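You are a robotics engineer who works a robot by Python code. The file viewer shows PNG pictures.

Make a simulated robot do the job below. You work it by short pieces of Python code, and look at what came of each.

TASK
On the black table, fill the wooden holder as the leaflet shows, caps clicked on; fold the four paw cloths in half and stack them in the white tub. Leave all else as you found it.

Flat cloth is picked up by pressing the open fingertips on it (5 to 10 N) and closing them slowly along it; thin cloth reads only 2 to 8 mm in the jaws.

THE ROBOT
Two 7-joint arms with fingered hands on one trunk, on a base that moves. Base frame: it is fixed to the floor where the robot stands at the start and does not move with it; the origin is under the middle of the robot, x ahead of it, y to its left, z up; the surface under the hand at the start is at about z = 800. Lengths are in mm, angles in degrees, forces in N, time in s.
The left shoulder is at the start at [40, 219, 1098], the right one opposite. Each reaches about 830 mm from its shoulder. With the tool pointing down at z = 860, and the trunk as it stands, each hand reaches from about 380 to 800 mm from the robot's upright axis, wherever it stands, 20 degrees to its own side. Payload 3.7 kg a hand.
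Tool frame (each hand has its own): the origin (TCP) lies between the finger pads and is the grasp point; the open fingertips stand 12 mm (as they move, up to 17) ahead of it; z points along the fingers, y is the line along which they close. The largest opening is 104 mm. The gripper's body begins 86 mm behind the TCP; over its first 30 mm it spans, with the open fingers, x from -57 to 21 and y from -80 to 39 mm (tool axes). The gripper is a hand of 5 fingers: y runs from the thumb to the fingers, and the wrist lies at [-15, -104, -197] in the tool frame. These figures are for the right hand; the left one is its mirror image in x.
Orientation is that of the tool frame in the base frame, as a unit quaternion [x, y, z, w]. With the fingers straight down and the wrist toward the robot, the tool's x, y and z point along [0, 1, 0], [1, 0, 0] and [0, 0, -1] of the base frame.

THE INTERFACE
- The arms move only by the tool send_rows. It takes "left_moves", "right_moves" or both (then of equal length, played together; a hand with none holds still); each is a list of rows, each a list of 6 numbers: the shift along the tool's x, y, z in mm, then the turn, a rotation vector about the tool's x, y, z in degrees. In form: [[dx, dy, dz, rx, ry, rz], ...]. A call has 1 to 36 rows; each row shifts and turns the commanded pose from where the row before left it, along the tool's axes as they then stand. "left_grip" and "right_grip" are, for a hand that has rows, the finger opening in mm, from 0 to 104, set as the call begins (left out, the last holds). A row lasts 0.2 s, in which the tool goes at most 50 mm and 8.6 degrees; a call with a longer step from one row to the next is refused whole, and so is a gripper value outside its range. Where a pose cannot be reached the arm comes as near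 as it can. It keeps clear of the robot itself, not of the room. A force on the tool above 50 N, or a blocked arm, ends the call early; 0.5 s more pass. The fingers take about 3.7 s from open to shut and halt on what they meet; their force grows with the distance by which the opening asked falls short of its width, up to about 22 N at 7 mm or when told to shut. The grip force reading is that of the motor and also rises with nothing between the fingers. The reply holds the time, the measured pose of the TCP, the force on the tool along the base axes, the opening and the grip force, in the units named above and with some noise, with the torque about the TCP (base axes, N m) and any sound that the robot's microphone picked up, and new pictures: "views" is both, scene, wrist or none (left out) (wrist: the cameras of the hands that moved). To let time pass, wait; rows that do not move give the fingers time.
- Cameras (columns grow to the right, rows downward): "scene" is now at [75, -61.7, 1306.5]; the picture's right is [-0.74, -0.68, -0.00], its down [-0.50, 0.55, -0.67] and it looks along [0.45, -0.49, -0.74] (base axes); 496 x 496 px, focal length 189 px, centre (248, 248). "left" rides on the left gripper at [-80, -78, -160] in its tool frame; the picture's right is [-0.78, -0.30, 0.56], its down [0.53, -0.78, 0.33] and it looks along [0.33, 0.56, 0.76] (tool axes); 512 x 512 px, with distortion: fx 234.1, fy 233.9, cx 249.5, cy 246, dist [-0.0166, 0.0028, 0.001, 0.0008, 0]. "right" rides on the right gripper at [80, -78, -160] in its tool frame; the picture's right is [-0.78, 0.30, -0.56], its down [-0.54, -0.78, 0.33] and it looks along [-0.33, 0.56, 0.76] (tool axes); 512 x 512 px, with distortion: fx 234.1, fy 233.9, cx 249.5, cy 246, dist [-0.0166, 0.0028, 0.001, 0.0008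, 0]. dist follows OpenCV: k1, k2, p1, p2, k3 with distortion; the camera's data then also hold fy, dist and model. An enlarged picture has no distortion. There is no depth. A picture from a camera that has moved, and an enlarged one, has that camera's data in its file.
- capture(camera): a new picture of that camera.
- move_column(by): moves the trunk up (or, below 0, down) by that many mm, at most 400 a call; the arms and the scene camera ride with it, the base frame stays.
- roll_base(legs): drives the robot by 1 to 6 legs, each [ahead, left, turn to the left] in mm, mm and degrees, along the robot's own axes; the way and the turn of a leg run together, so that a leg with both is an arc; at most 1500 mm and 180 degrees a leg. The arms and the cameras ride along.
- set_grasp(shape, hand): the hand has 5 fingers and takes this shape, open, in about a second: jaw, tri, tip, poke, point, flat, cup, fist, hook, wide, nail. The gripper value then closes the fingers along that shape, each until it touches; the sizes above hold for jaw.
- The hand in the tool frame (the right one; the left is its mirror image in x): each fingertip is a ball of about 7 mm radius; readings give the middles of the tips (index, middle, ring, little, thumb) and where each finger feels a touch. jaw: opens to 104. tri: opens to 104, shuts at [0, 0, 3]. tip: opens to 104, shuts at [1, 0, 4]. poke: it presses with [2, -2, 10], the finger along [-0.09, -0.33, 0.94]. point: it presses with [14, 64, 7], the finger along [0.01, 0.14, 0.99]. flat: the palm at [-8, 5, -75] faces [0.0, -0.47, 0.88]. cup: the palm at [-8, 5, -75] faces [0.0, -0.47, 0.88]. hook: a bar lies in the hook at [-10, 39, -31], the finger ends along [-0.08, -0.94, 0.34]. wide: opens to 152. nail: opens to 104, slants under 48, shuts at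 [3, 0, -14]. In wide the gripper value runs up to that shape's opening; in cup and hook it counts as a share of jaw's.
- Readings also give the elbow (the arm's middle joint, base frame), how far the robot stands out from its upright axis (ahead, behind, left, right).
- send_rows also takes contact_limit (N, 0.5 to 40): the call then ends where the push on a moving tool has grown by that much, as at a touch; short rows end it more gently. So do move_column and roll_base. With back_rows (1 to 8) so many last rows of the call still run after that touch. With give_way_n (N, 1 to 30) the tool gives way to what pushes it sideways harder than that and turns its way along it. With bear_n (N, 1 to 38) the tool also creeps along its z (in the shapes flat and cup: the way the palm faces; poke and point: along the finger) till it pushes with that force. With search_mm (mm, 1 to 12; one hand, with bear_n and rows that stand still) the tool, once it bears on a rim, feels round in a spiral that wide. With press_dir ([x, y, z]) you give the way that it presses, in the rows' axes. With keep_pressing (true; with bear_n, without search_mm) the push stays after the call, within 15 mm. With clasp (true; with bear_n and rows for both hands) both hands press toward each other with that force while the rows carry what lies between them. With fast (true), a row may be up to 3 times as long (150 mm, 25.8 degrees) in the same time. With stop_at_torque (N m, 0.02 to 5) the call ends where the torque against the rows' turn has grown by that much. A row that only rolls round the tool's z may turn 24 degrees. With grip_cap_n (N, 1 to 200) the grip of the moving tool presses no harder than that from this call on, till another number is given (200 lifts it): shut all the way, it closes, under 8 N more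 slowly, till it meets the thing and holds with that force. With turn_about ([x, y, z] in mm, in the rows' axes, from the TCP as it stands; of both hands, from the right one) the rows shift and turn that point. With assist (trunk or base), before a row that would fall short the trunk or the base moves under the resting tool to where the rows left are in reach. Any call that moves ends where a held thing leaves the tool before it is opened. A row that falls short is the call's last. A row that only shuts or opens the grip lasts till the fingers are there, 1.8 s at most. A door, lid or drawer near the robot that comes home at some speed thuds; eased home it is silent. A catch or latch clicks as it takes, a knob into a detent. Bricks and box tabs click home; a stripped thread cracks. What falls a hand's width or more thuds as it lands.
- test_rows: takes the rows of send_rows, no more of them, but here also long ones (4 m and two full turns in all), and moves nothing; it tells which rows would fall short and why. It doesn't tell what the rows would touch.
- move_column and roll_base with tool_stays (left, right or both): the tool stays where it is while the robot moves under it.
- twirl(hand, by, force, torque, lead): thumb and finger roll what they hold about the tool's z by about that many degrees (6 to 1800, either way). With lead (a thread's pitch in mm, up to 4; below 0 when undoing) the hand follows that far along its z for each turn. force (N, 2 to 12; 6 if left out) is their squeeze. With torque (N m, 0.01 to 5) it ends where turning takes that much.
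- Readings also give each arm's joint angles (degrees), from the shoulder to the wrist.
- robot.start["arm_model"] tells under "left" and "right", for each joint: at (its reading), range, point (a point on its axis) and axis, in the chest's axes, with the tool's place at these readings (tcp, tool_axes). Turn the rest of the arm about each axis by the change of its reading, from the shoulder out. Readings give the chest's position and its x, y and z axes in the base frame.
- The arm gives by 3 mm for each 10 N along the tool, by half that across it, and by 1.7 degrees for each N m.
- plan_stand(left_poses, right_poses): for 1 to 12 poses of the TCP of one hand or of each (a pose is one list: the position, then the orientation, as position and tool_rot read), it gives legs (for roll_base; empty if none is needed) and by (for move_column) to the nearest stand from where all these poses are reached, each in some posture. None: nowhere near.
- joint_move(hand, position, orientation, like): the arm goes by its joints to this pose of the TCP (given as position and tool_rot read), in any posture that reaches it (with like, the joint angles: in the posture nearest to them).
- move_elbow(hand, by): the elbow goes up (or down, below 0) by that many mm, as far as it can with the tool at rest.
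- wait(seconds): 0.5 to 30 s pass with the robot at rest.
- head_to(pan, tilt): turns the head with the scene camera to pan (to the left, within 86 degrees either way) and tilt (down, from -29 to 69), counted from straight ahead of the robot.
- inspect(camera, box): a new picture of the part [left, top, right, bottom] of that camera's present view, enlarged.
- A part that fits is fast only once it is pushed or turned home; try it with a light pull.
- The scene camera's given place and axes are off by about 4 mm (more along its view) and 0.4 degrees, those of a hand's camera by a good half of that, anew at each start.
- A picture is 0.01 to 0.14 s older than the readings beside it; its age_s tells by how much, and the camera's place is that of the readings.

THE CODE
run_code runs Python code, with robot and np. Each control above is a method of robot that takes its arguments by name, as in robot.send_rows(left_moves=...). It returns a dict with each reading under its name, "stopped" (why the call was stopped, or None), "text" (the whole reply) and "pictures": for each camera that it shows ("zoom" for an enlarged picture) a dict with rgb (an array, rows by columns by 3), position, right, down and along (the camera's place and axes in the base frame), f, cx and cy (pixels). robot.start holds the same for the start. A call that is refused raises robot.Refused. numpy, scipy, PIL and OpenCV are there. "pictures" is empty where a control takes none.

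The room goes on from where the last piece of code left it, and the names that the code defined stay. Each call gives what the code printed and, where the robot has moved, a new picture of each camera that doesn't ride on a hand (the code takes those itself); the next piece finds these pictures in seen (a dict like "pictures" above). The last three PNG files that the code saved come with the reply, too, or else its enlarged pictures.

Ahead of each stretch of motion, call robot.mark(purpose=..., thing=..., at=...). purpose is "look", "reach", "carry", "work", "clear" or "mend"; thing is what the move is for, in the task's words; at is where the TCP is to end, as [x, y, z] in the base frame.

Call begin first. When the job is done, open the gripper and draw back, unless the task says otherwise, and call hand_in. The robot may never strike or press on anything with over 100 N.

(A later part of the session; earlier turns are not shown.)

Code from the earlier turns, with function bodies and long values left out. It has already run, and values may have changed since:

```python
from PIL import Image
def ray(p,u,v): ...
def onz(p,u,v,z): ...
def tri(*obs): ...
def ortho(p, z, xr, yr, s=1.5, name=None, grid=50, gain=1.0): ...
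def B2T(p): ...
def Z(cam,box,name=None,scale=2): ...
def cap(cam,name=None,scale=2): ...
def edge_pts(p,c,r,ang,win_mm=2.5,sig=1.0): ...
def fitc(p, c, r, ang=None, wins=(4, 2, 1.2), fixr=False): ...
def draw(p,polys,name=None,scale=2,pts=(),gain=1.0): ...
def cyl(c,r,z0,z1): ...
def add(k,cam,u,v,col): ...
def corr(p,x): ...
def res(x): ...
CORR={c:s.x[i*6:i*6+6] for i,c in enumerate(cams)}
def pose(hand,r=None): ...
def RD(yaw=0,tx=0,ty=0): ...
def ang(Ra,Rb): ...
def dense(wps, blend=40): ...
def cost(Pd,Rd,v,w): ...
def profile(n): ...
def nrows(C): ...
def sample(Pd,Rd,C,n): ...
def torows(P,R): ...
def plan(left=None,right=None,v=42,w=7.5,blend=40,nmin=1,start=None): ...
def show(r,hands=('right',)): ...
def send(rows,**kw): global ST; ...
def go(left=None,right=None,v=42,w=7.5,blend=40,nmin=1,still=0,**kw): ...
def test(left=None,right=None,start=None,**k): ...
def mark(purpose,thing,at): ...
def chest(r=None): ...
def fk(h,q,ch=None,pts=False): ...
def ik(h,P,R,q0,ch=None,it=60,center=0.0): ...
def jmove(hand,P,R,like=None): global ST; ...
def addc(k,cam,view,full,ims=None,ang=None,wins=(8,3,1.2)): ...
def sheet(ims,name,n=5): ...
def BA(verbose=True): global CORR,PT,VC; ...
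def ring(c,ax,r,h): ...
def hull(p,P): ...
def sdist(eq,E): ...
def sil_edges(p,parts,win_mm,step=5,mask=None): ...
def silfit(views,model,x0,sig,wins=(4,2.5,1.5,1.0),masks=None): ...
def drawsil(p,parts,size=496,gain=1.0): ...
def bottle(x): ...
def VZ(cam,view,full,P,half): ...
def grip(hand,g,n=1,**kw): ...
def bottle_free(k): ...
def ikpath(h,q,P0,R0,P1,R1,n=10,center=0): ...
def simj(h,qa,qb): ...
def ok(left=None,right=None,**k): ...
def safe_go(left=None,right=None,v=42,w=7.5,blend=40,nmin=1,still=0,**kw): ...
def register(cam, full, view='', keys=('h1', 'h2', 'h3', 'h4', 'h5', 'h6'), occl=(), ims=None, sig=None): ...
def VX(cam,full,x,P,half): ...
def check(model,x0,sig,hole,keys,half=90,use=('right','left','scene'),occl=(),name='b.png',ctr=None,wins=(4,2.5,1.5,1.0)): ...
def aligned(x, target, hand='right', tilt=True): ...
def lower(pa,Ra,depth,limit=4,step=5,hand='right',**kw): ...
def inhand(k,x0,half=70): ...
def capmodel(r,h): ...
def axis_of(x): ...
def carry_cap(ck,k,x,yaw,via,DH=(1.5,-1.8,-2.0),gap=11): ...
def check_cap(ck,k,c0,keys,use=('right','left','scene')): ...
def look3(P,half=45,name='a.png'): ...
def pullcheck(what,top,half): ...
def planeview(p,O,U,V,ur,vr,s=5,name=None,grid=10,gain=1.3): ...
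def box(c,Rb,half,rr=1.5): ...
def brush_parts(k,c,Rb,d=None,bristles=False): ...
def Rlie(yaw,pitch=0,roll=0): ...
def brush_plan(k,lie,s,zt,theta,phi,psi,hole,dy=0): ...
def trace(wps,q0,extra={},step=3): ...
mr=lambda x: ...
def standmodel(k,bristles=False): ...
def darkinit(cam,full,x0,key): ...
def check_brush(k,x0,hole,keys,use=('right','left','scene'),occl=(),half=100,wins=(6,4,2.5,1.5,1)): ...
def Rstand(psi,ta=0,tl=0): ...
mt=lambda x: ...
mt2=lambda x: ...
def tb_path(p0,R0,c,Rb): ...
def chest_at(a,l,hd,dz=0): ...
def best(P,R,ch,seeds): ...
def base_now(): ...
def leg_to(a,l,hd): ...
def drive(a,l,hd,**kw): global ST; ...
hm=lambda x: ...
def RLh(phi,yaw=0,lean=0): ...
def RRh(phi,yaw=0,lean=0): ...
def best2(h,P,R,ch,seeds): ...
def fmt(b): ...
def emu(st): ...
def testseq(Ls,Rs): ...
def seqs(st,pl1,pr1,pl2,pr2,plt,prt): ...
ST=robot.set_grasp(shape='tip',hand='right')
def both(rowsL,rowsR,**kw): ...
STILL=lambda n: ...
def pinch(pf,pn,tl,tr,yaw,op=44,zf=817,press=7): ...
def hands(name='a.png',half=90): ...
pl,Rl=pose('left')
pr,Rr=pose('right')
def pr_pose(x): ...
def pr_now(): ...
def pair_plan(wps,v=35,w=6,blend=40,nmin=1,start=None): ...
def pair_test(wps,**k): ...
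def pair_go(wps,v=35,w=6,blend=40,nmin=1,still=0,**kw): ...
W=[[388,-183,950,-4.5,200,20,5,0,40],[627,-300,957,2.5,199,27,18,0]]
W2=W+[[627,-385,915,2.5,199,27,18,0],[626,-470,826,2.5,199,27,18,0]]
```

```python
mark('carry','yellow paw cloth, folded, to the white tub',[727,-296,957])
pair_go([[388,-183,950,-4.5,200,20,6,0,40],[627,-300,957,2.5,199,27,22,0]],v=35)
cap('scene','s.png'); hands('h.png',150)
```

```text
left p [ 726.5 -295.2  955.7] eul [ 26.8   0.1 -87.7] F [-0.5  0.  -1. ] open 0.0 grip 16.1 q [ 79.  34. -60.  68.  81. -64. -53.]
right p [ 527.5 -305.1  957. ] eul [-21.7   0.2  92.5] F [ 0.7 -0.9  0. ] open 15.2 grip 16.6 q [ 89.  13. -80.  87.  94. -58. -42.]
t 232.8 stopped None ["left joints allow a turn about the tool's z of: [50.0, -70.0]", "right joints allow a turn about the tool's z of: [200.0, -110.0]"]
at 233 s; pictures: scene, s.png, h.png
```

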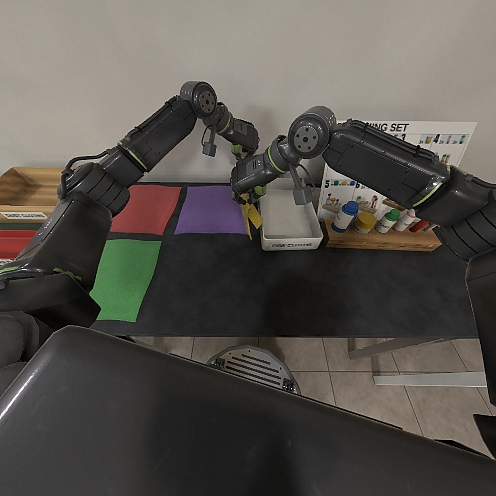

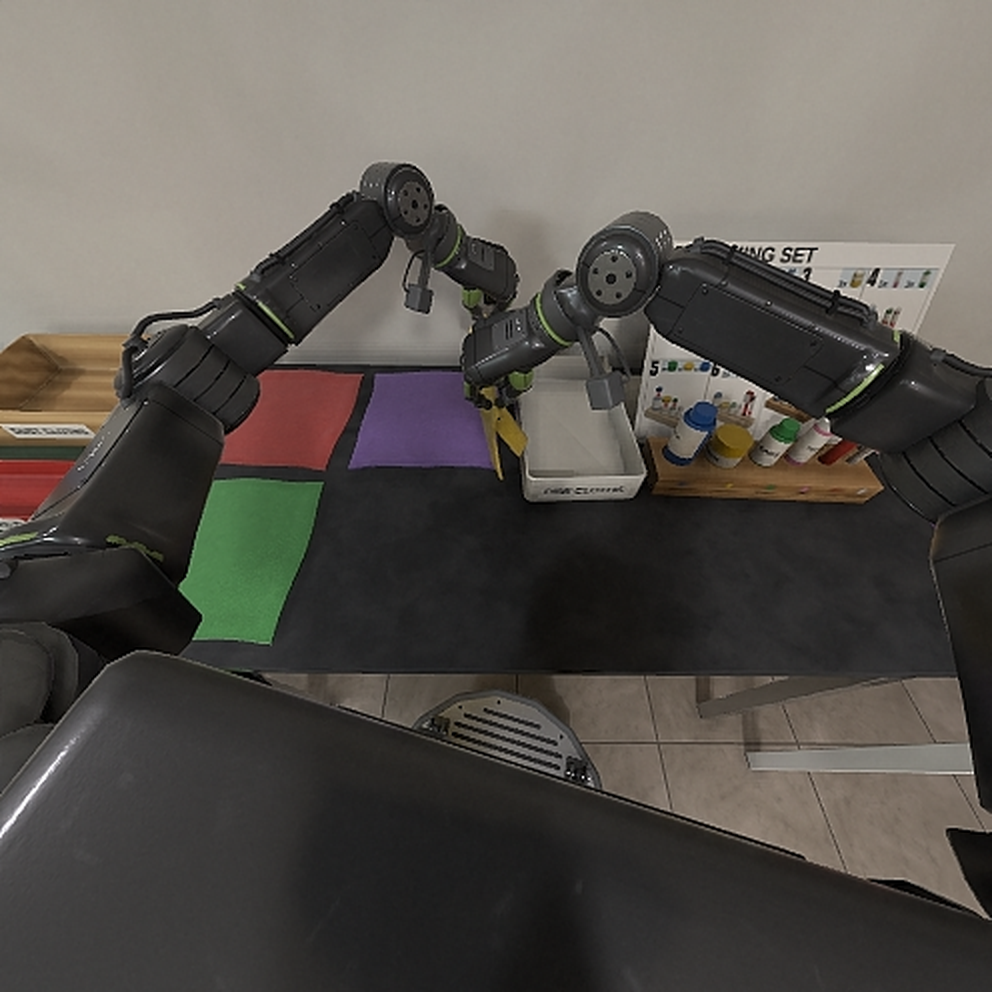

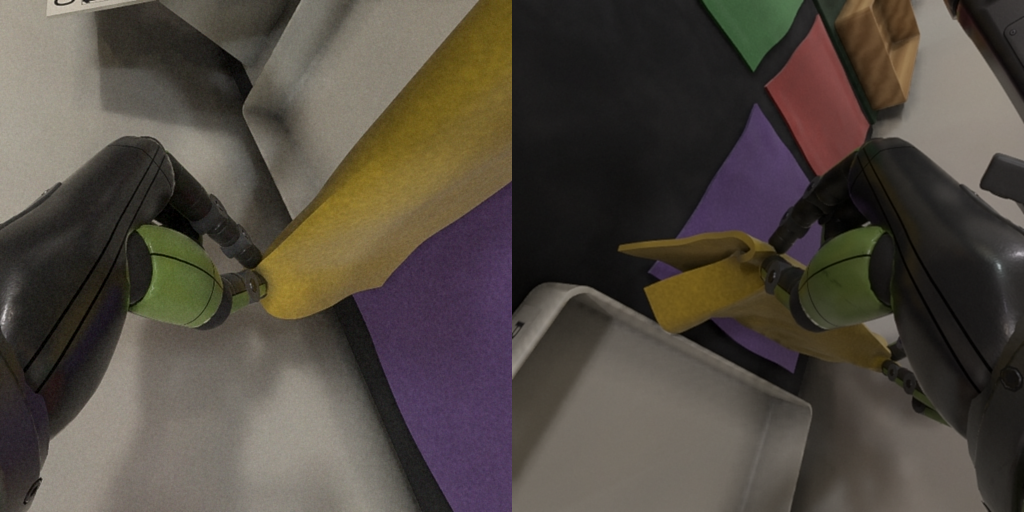

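```python
Z('scene',[215,165,305,255],'a.png')
cap('right','b.png'); cap('left','c.png')
```

```text
at 235 s; pictures: a.png, b.png, c.png
```

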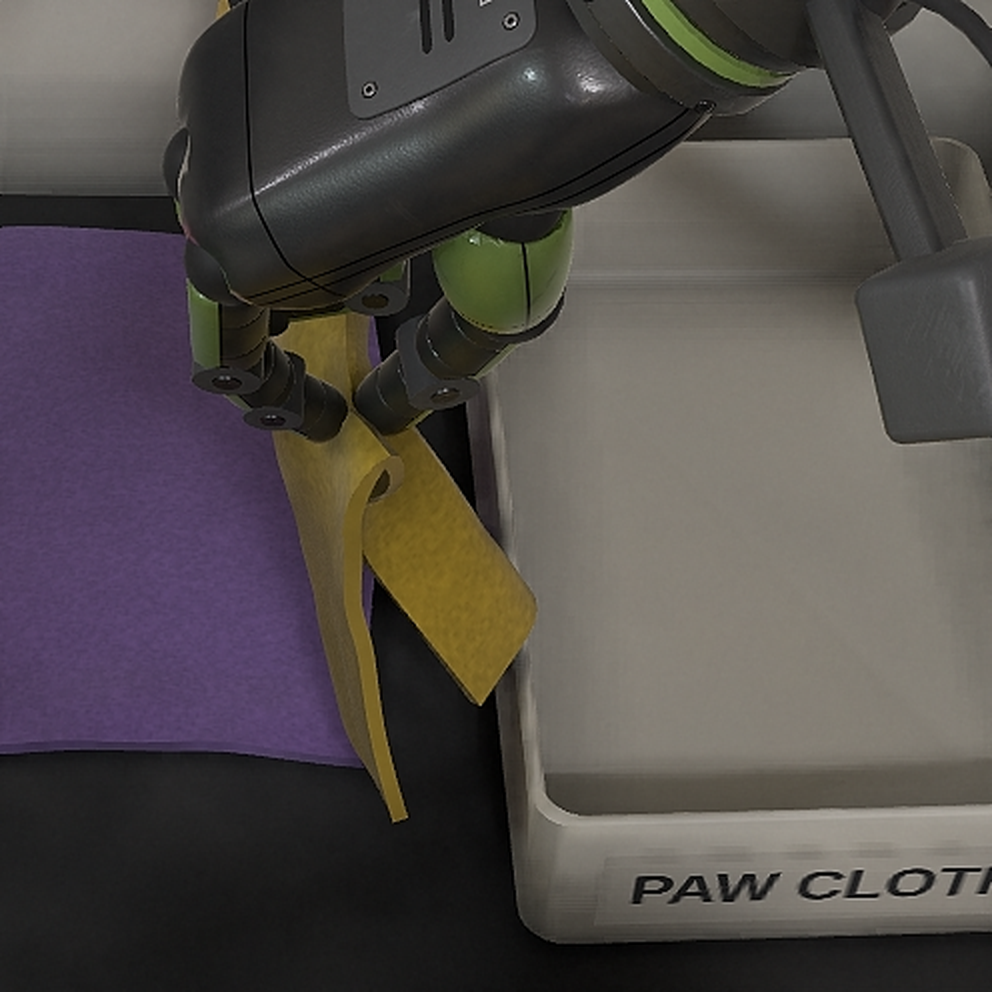

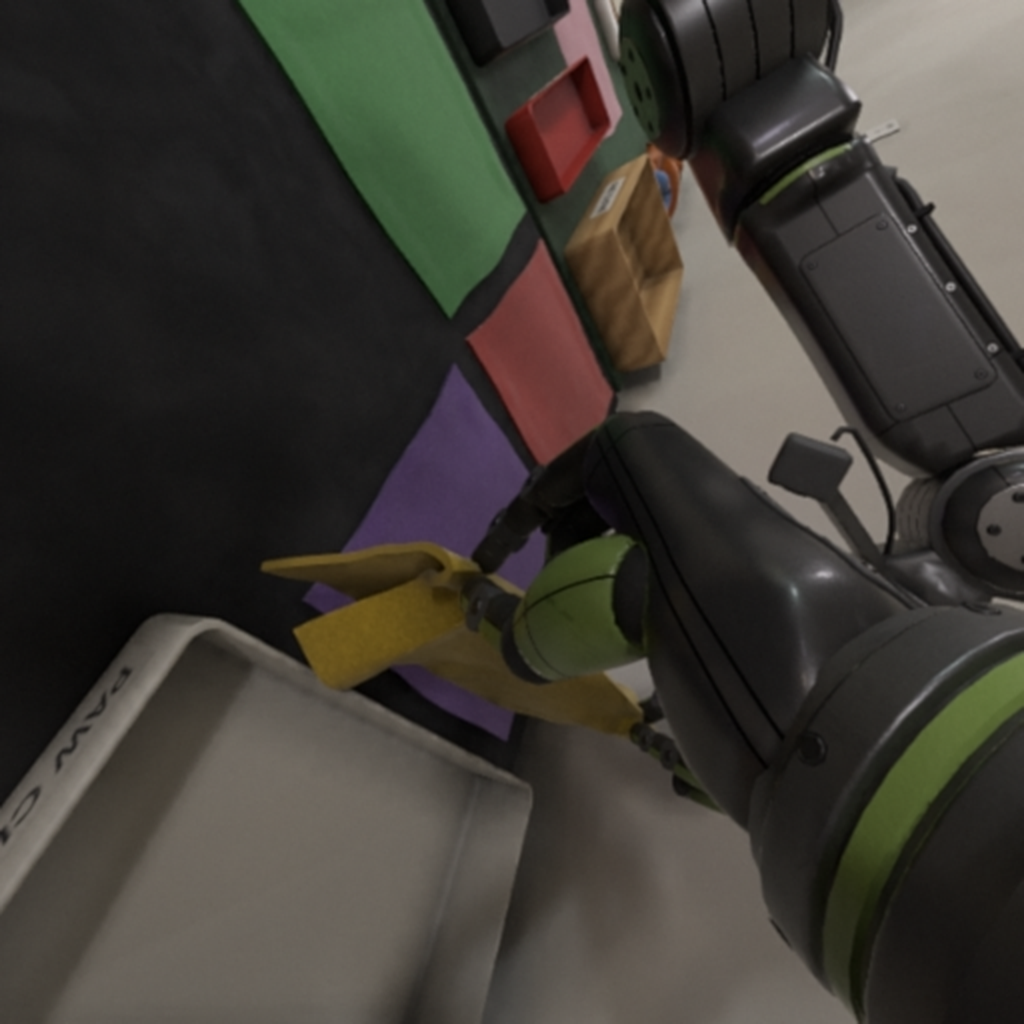

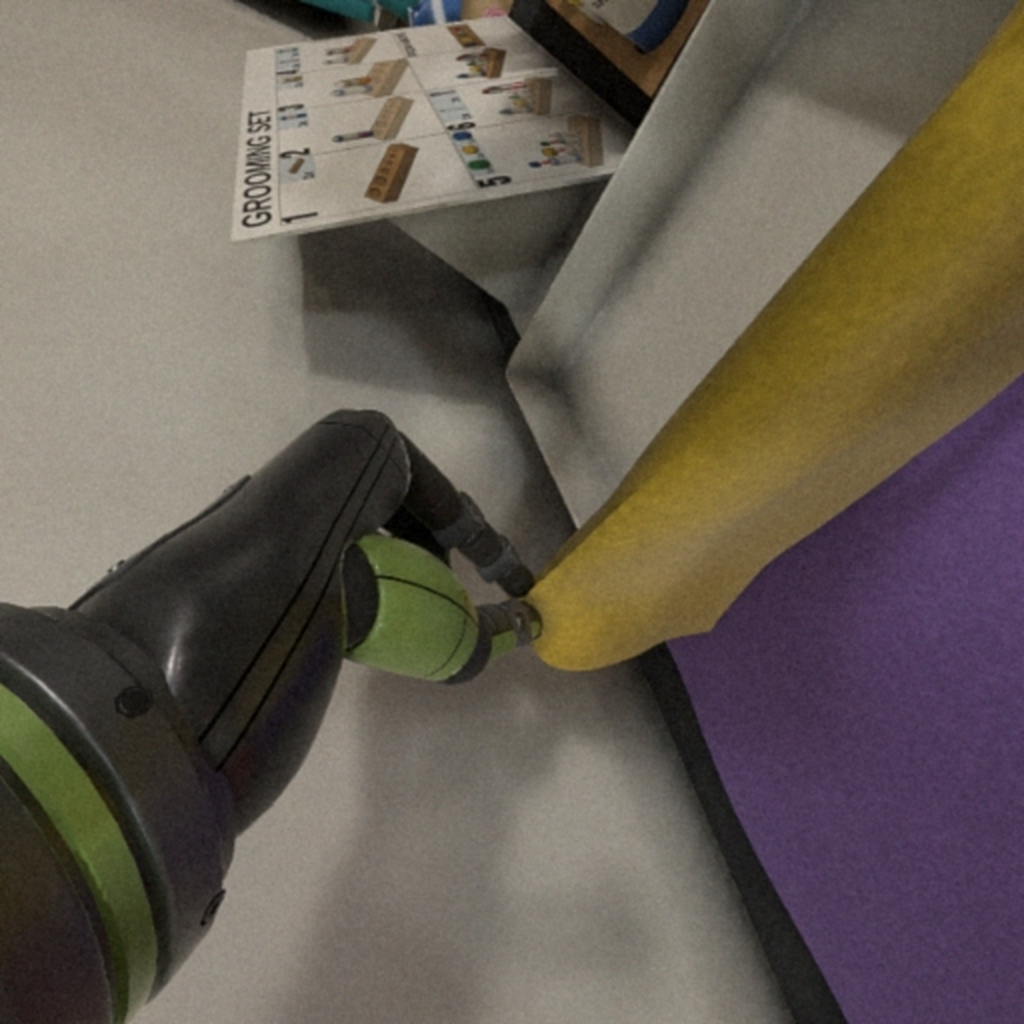

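```python
S=corr(cap('scene'),CORR['scene']) if 'scene' in CORR else cap('scene'); Rr_=corr(cap('right'),CORR['right']); Ll_=corr(cap('left'),CORR['left'])
def zs(u,v): return (215+u*90/992,165+v*90/992)
for nm,s,r in [('left near corner',(400,820),(264,567)),('right near corner',(480,704),(294,630)),('flute',(537,610),(335,688)),('ridge end',(395,460),(440,550))]:
    print(nm,tri((S,*zs(*s)),(Rr_,r[0]/2,r[1]/2)))
for nm,s in [('tub near-left rim',(545,815)),('tub near rim',(900,805))]:
    print(nm,onz(S,*zs(*s),856))
for nm,r in [('tub near-left',(205,628)),('far-left',(528,792)),('left mid',(400,722))]:
    print(nm,onz(Rr_,r[0]/2,r[1]/2,856))
print('far-right',onz(Ll_,510/2,375/2,856),'far',onz(Ll_,580/2,525/2,856))
```

```text
left near corner (array([ 503.3, -315.7,  819.3]), [0.9, 0.9])
right near corner (array([ 527.1, -338.7,  842.1]), [0.3, 0.3])
flute (array([ 560.1, -354.8,  849. ]), [2.6, 2.6])
ridge end (array([ 498.3, -313. ,  957.6]), [1.9, 1.9])
tub near-left rim [ 475.8 -354.   856. ]
tub near rim [ 479.9 -449.1  856. ]
tub near-left [ 483.  -359.8  856. ]
far-left [ 770.5 -349.3  856. ]
left mid [ 610.7 -352.5  856. ]
far-right [ 773.3 -502.5  856. ] far [ 769.8 -352.5  856. ]
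at 235 s; pictures: none, as the robot has not moved
```

```python
mark('carry','yellow paw cloth, folded, into the white tub',[726,-446,885])
pair_go([[627,-350,955,2.5,200,27,22,0,25],[627,-410,928,2.5,200,27,23,0,30],[626,-450,885,2.5,200,27,24,0]],v=20)
Z('scene',[235,150,355,270],'a.png'); hands('h.png',150)
```

```text
left p [ 727.1 -445.5  885.7] eul [ 27.4   0.  -87.2] F [-1.  -0.1 -0.8] open 0.0 grip 15.9 q [ 78.  11. -67.  49.  73. -53. -49.]
right p [ 526.  -453.3  885.3] eul [-23.8  -0.2  92.3] F [ 1.2 -0.9  0.4] open 15.2 grip 16.5 q [ 79.  34. -79.  93.  98. -55. -62.]
t 237.9 stopped None ["left joints allow a turn about the tool's z of: [20.0, -70.0]", "right joints allow a turn about the tool's z of: [160.0, -140.0]"]
at 238 s; pictures: scene, a.png, h.png
```

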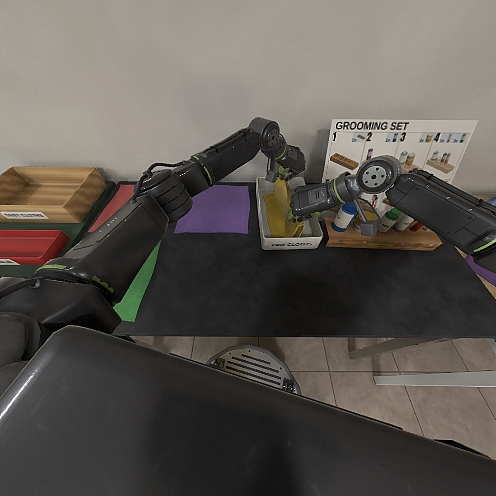

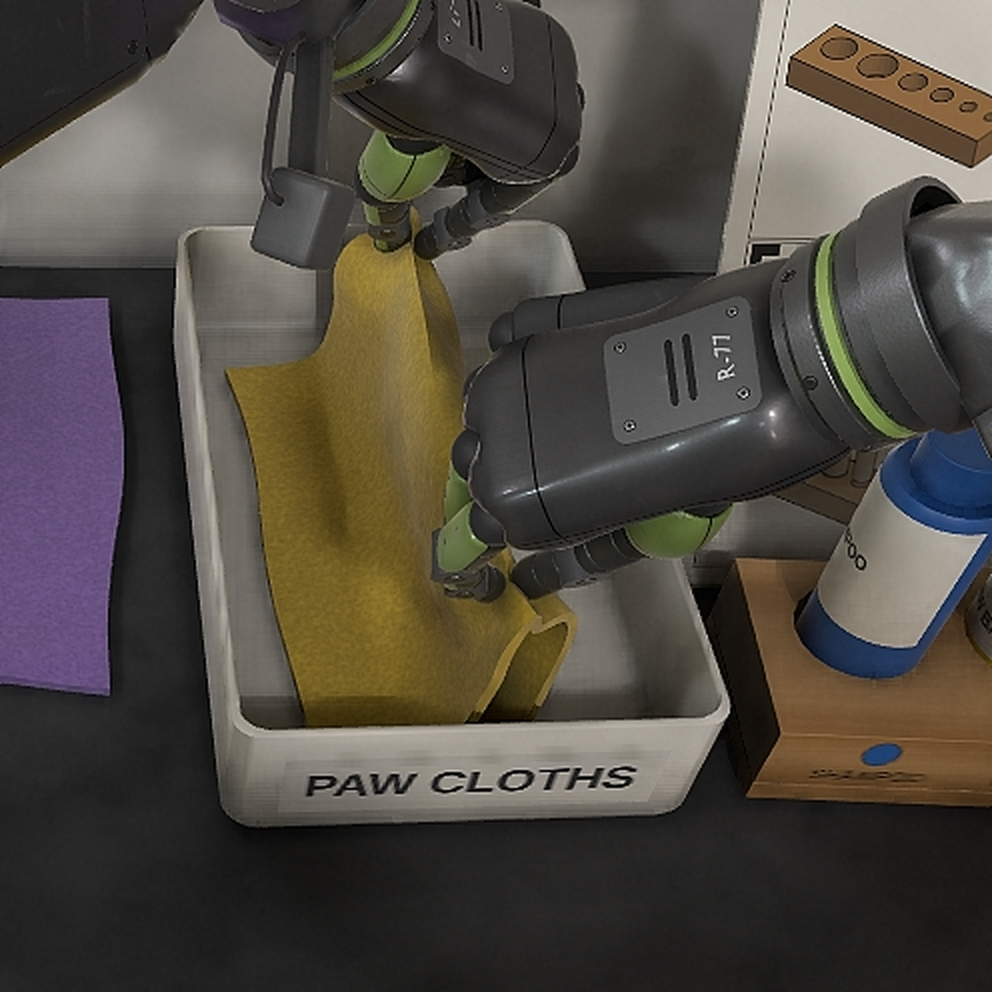

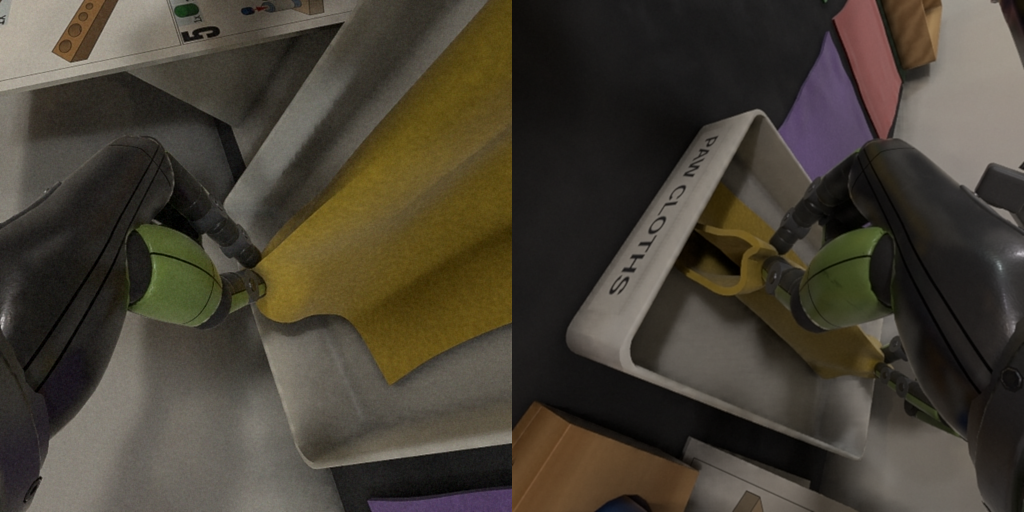

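```python
S=corr(cap('scene'),CORR['scene']); Rr_=corr(cap('right','b.png'),CORR['right']); Ll_=corr(cap('left','c.png'),CORR['left'])
def zs(u,v): return (235+u*120/992,150+v*120/992)
for nm,s in [('far corner top',(226,368)),('edge mid',(262,550)),('edge near',(303,720))]:
    print(nm,onz(S,*zs(*s),806))
for nm,s in [('rim nl',(240,728)),('rim nr',(722,712)),('rim fl',(186,232)),('rim fr',(565,228))]:
    print(nm,onz(S,*zs(*s),856))
def wristp(h,p,R): return p+R@np.array([-15 if h=='right' else 15,-104,-197])
for z,l in[(885,-453),(826,-482),(830,-478)]:
    for t in(24,28):
        p=np.array([526,l,z]);R=RRh(t,2.5); w=wristp('right',p,R); print(z,l,t,'wrist',w,'to cap',np.linalg.norm(w-[535,-597,972]),'cam',p+R@[80,-78,-160])
print(B2T(ST['right_elbow']))
```

```text
far corner top [ 733.6 -362.3  806. ]
edge mid [ 613.7 -373.   806. ]
edge near [ 520.3 -384.3  806. ]
rim nl [ 476.5 -353.8  856. ]
rim nr [ 485. -526.  856.]
rim fl [ 767.5 -341.9  856. ]
rim fr [ 772.1 -517.4  856. ]
885 -453 24 wrist [ 464.2 -559.8 1071.1] to cap 127.33737964034083 cam [ 391.4 -537.   998.6]
885 -453 28 wrist [ 451.4 -560.4 1066. ] to cap 131.03198892302595 cam [ 383.8 -537.3  988.7]
826 -482 24 wrist [ 464.2 -588.8 1012.1] to cap 81.78577567411844 cam [ 391.4 -566.   939.6]
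826 -482 28 wrist [ 451.4 -589.4 1007. ] to cap 90.97335906235473 cam [ 383.8 -566.3  929.7]
830 -478 24 wrist [ 464.2 -584.8 1016.1] to cap 84.30351148813817 cam [ 391.4 -562.   943.6]
830 -478 28 wrist [ 451.4 -585.4 1011. ] to cap 93.00082872179884 cam [ 383.8 -562.3  933.7]
[ 233.7 -744.1 1049. ]
at 238 s; pictures: b.png, c.png
```

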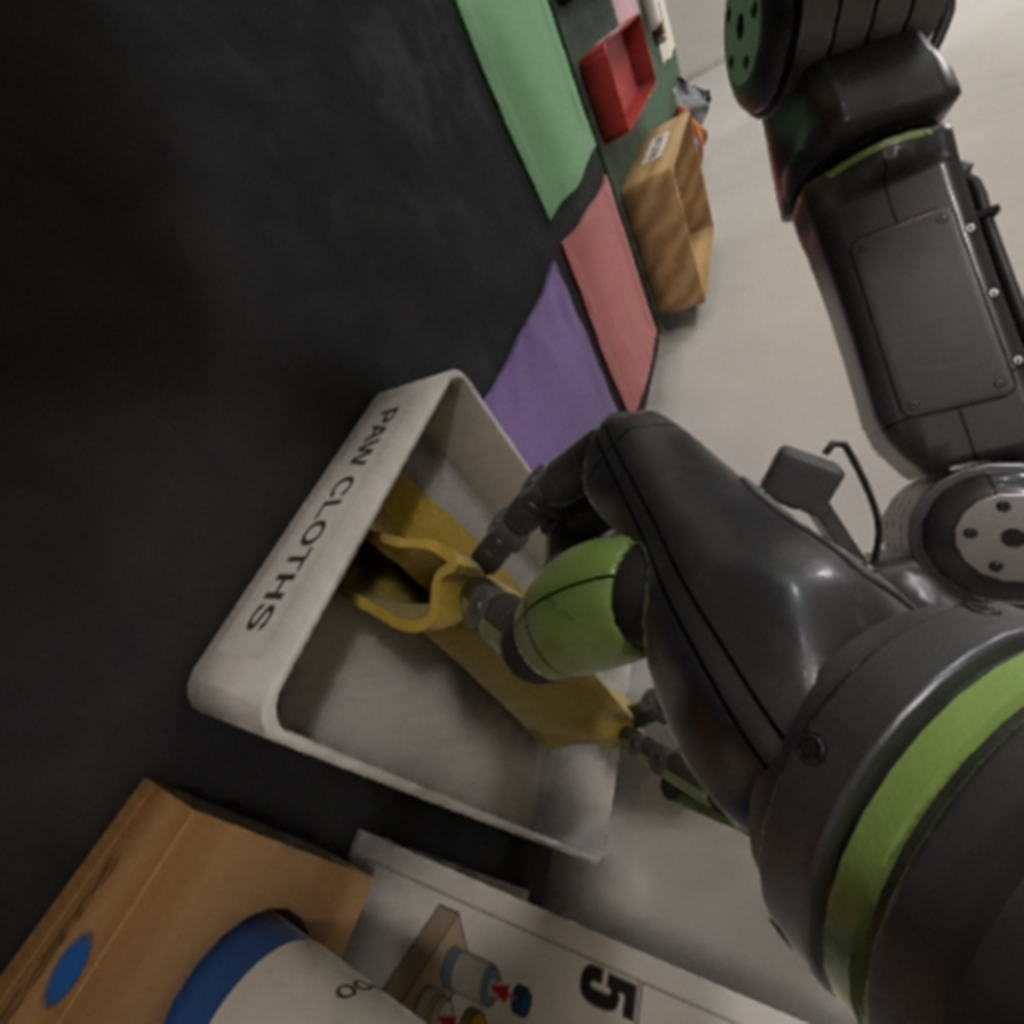

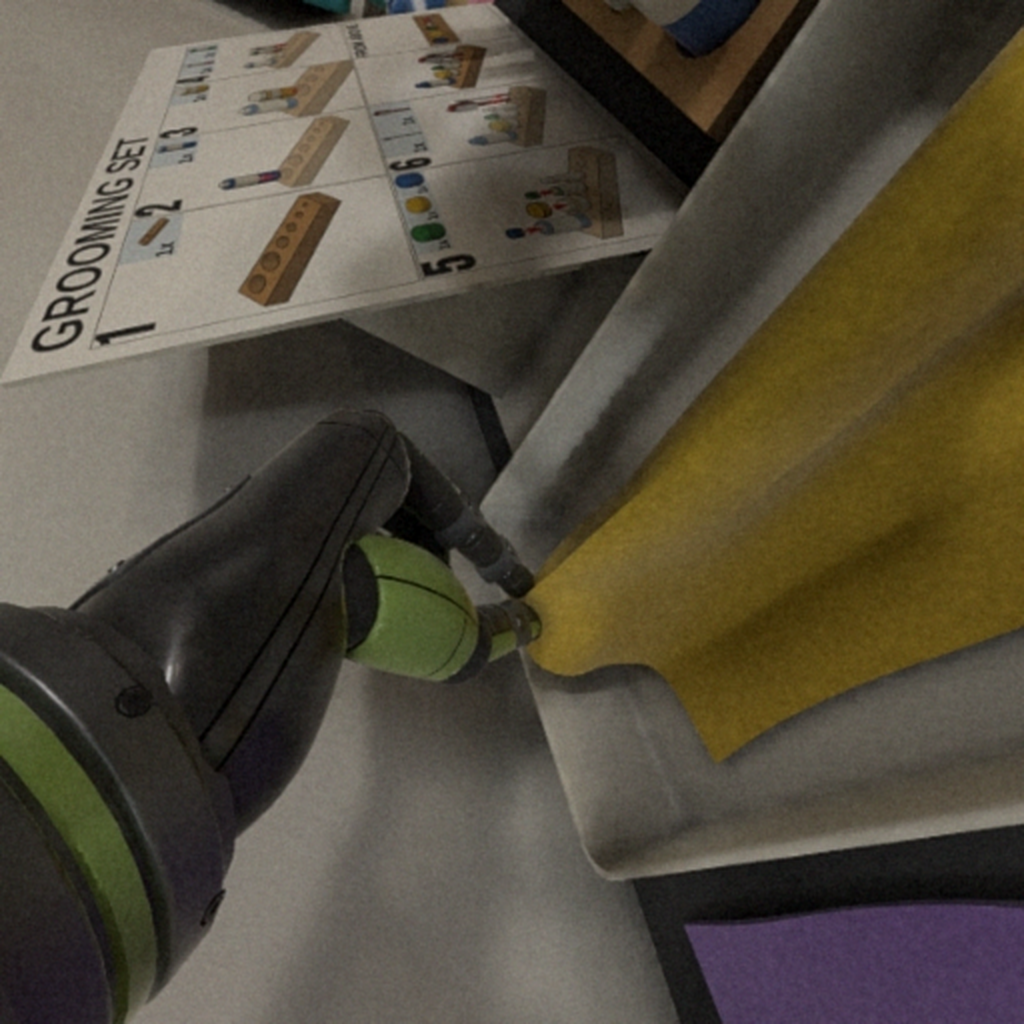

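```python
def toolplane(h,pic,u,v,x0):
    p,R=pose(h); o,d=ray(pic,u,v); o=R.T@(o-p); d=R.T@d; t=(x0-o[0])/d[0]; return o+t*d
for nm,uv in [('idx tip',(520,580)),('idx dip',(462,520)),('idx mid',(425,480)),('idx dip outer',(470,497)),('idx outer2',(415,445)),('th tip',(525,622)),('th2',(490,635)),('ball',(410,605)),('ball out',(440,683))]:
    print('L',nm,toolplane('left',Ll_,uv[0]/2,uv[1]/2,-4).round(0))
for nm,uv in [('idx tip',(487,557)),('th tip',(480,597)),('th2',(505,620)),('th outer',(490,645)),('ball',(575,608)),('ball out',(545,683))]:
    print('R',nm,toolplane('right',Rr_,uv[0]/2,uv[1]/2,3).round(0))
for zz,ll in[(832,-480),(836,-483)]:
    print(pair_test([[626,ll,zz,2.5,200,27,28,0]]))
```

```text
L idx tip [-4. -1.  3.]
L idx dip [ -4.  18. -27.]
L idx mid [ -4.  31. -44.]
L idx dip outer [ -4.  35. -15.]
L idx outer2 [ -4.  49. -45.]
L th tip [ -4. -21.  -5.]
L th2 [ -4. -29. -32.]
L ball [ -4. -24. -67.]
L ball out [ -4. -45. -62.]
R idx tip [3. 8. 3.]
R th tip [  3. -12.  -3.]
R th2 [  3. -24. -27.]
R th outer [  3. -33. -23.]
R ball [  3. -25. -62.]
R ball out [  3. -46. -57.]
(2, ['every row is in reach'])
(2, ['every row is in reach'])
at 238 s; pictures: scene
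```

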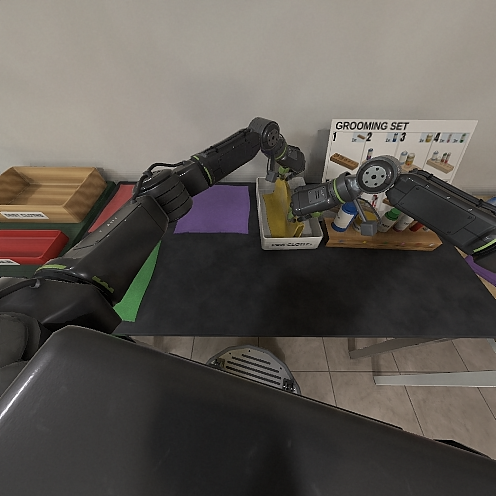

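```python
mark('carry','yellow paw cloth, folded, into the white tub',[726,-476,834])
pair_go([[626,-472,858,2.5,200,27,27,0,20],[626,-480,834,2.5,200,27,28,0]],v=12)
Z('scene',[235,150,355,270],'a.png'); hands('h.png',150)
```

```text
left p [ 725.9 -476.3  834.5] eul [ 27.1   0.2 -87.8] F [-0.5 -0.3 -0.4] open 0.0 grip 15.7 q [ 75.   3. -66.  37.  73. -47. -56.]
right p [ 525.7 -484.8  833.4] eul [-28.6   0.   92.8] F [ 1.1 -1.4  0.2] open 15.2 grip 15.6 q [ 71.  38. -79.  94.  96. -49. -71.]
t 239.8 stopped None ["left joints allow a turn about the tool's z of: [10.0, -70.0]", "right joints allow a turn about the tool's z of: [180.0, -160.0]"]
at 240 s; pictures: scene, a.png, h.png
```

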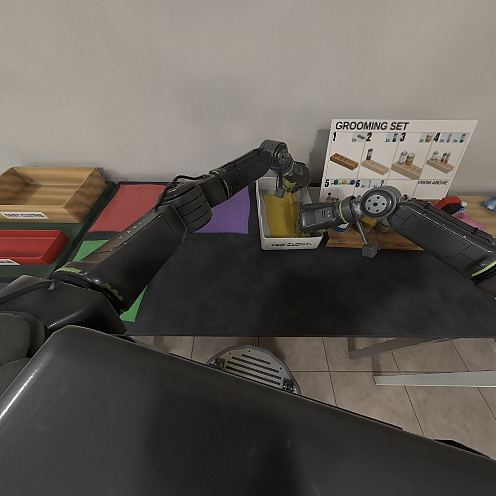

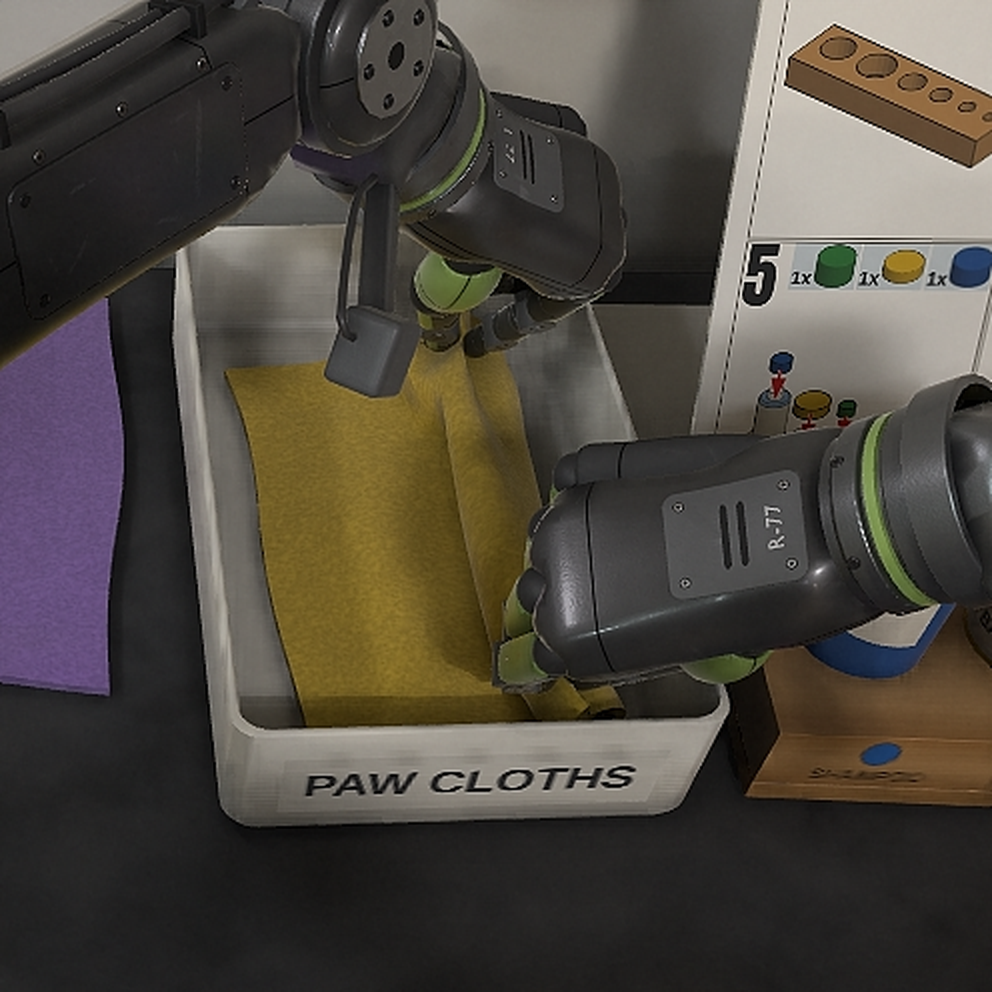

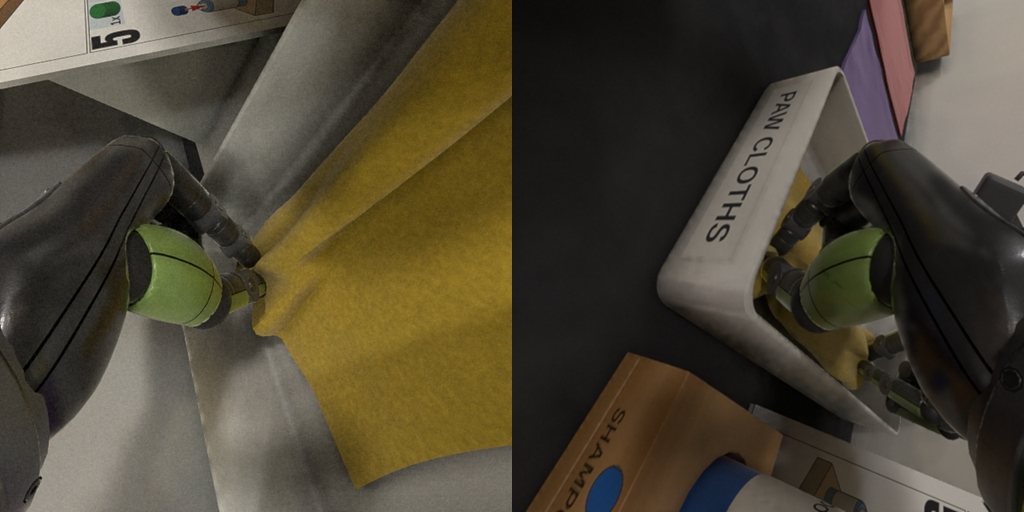

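```python
mark('clear','yellow paw cloth',[728,-440,915])
pair_go([[626,-479,840,2.5,200,27,28,0]],v=2,nmin=4,left_grip=24,right_grip=30)
pair_go([[626,-476,880,2.5,200,27,27,0,25],[630,-440,915,2,200,27,25,0]],v=20,left_grip=44,right_grip=44)
Z('scene',[235,150,355,270],'a.png'); cap('right','b.png'); cap('left','c.png')
```

```text
left p [ 725.6 -474.7  839.5] eul [ 27.1  -0.5 -87.3] F [-0.3 -0.  -0.5] open 26.2 grip 0.1 q [ 75.   4. -66.  39.  72. -48. -54.]
right p [ 526.2 -483.8  840.2] eul [-27.9  -0.1  92.3] F [-0.1 -1.2  0.4] open 32.3 grip 0.0 q [ 72.  38. -78.  94.  96. -50. -70.]
t 241.1 stopped None ["left joints allow a turn about the tool's z of: [10.0, -70.0]", "right joints allow a turn about the tool's z of: [180.0, -160.0]"]
left p [ 730.5 -436.6  914.8] eul [ 26.5   0.2 -87.7] F [ 0.2 -0.2 -0.3] open 44.1 grip 0.1 q [ 81.  12. -66.  48.  76. -56. -51.]
right p [ 530.5 -443.2  915.3] eul [-25.1   0.2  92.2] F [-0.2 -0.5 -0.1] open 43.7 grip 0.1 q [ 82.  32. -78.  93.  98. -57. -59.]
t 243.0 stopped None ["left joints allow a turn about the tool's z of: [20.0, -70.0]", "right joints allow a turn about the tool's z of: [140.0, -140.0]"]
at 243 s; pictures: scene, a.png, b.png, c.png
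```

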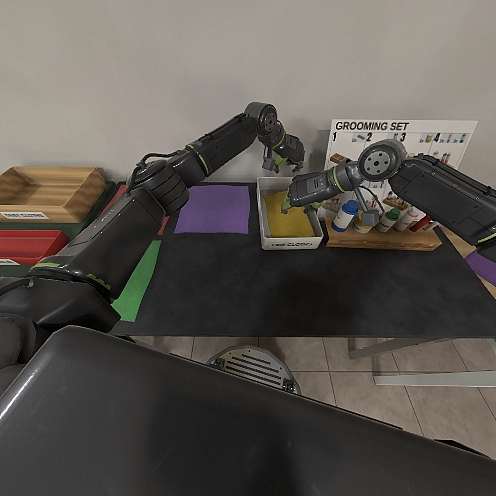

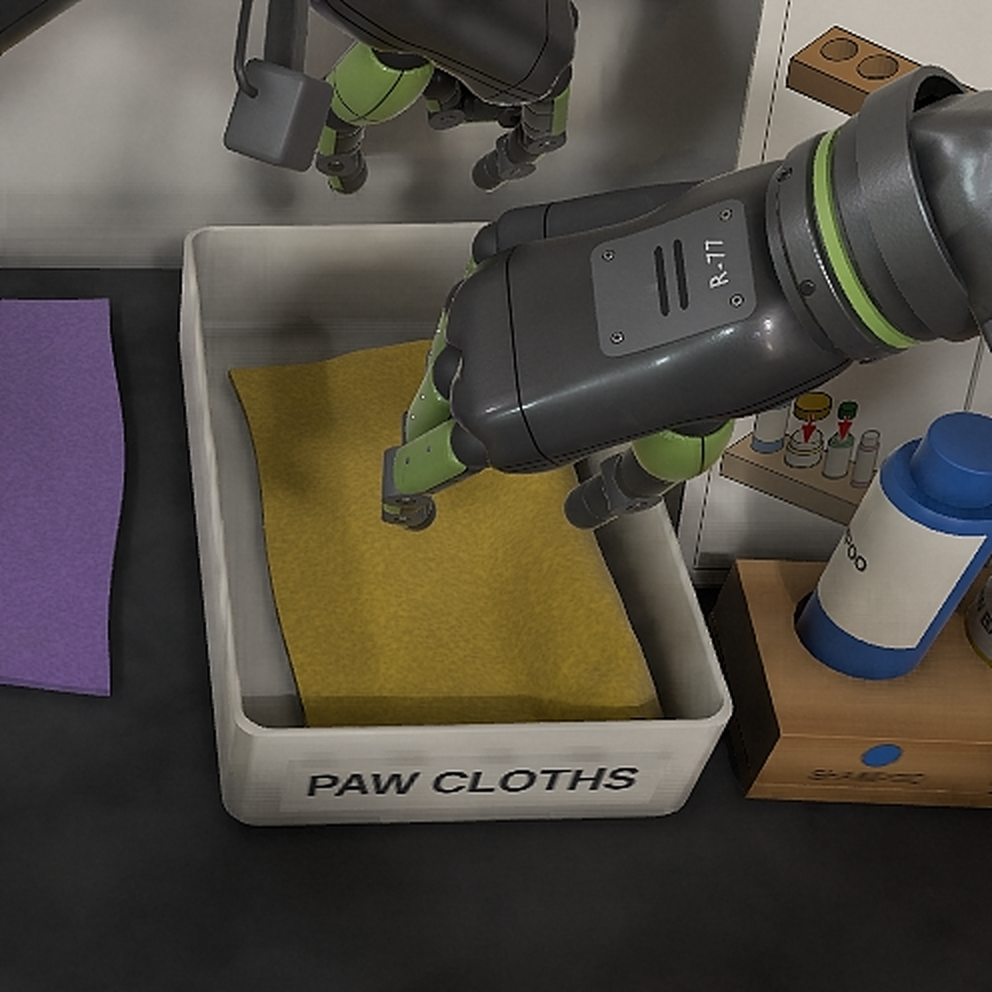

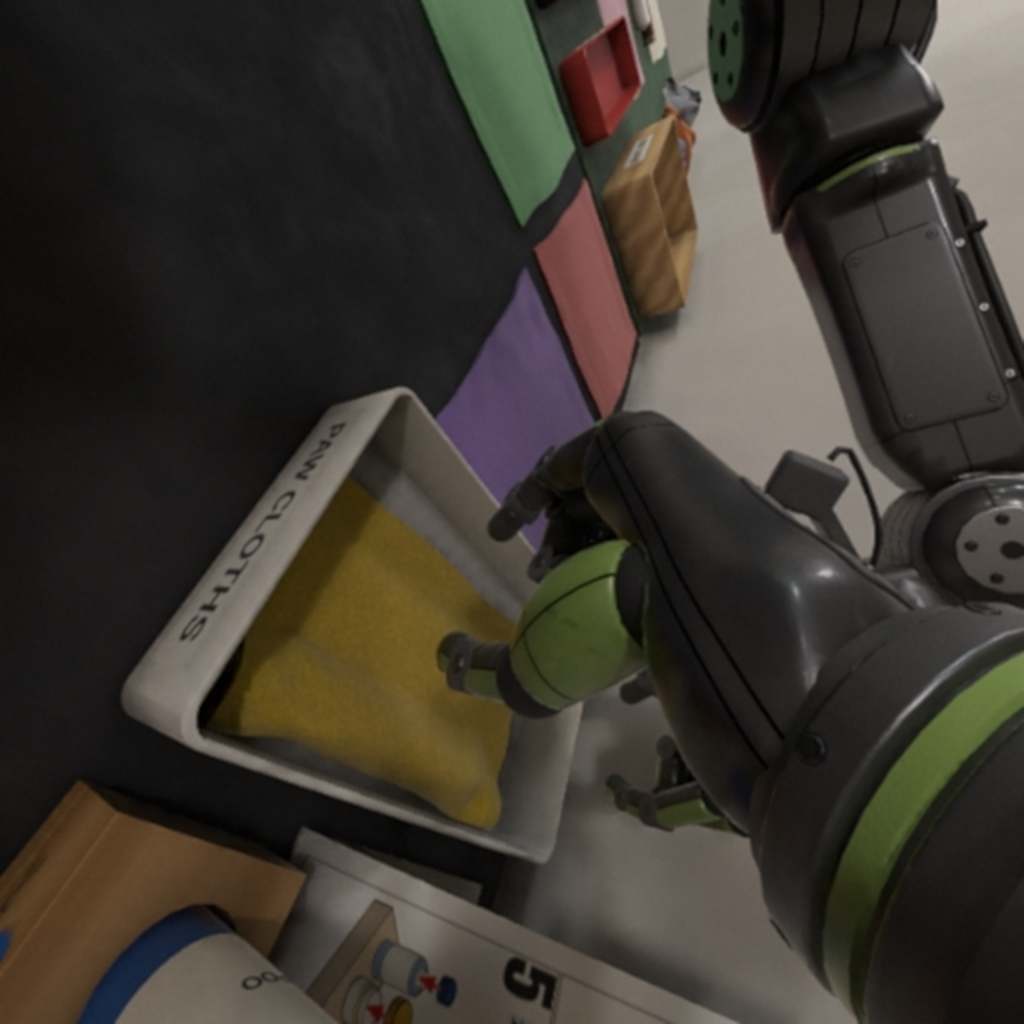

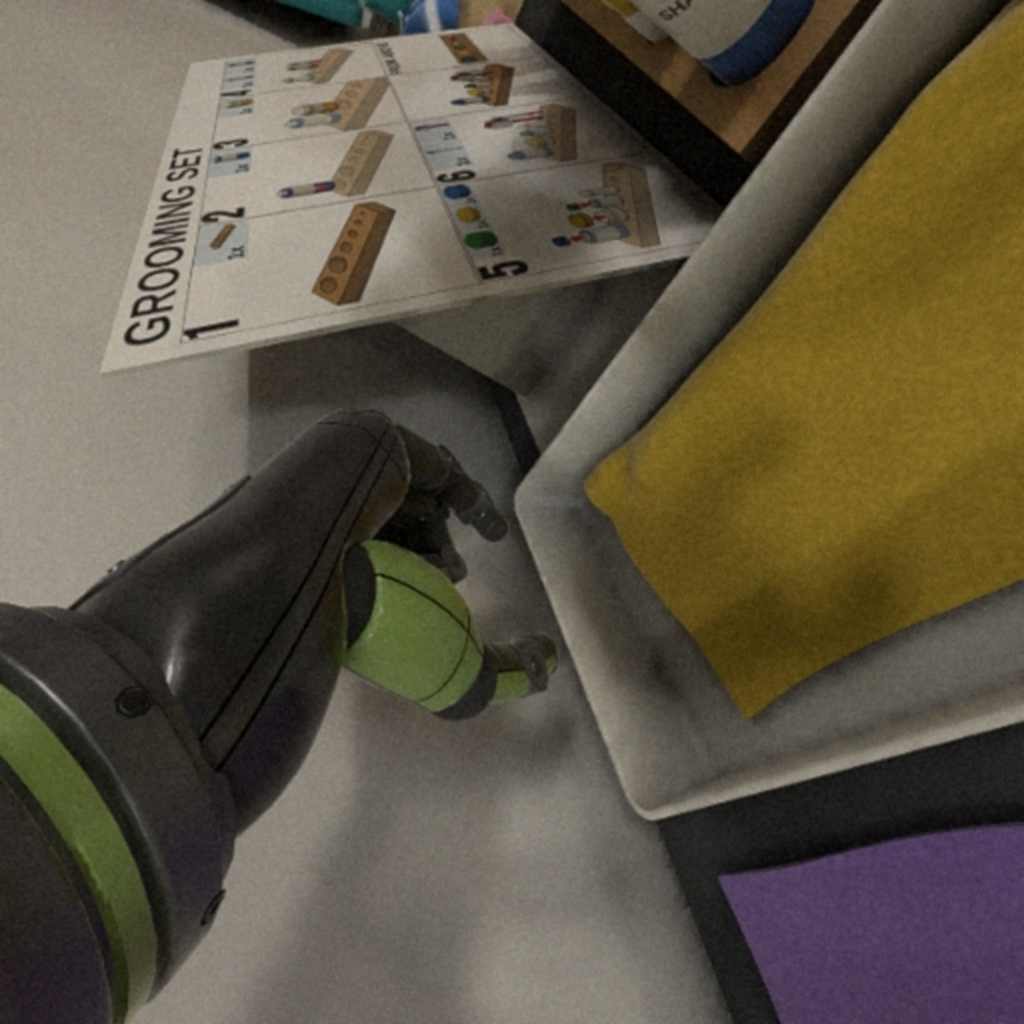

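```python
S=corr(cap('scene'),CORR['scene']); Rr_=corr(cap('right'),CORR['right']); Ll_=corr(cap('left'),CORR['left'])
Sz=corr(Z('scene',[235,150,355,270]),CORR['scene'])
ims=[ortho(p,807,(460,800),(-550,-320),2.0,grid=25,gain=1.4) for p in (Ll_,Sz,Rr_)]
Image.fromarray(np.hstack(ims)).save('a.png')
Sp=corr(Z('scene',[165,160,265,260]),CORR['scene'])
ortho(Sp,800,(510,840),(-340,-20),2.5,'b.png',grid=25,gain=1.4);
```

```text
at 243 s; pictures: a.png, b.png
```

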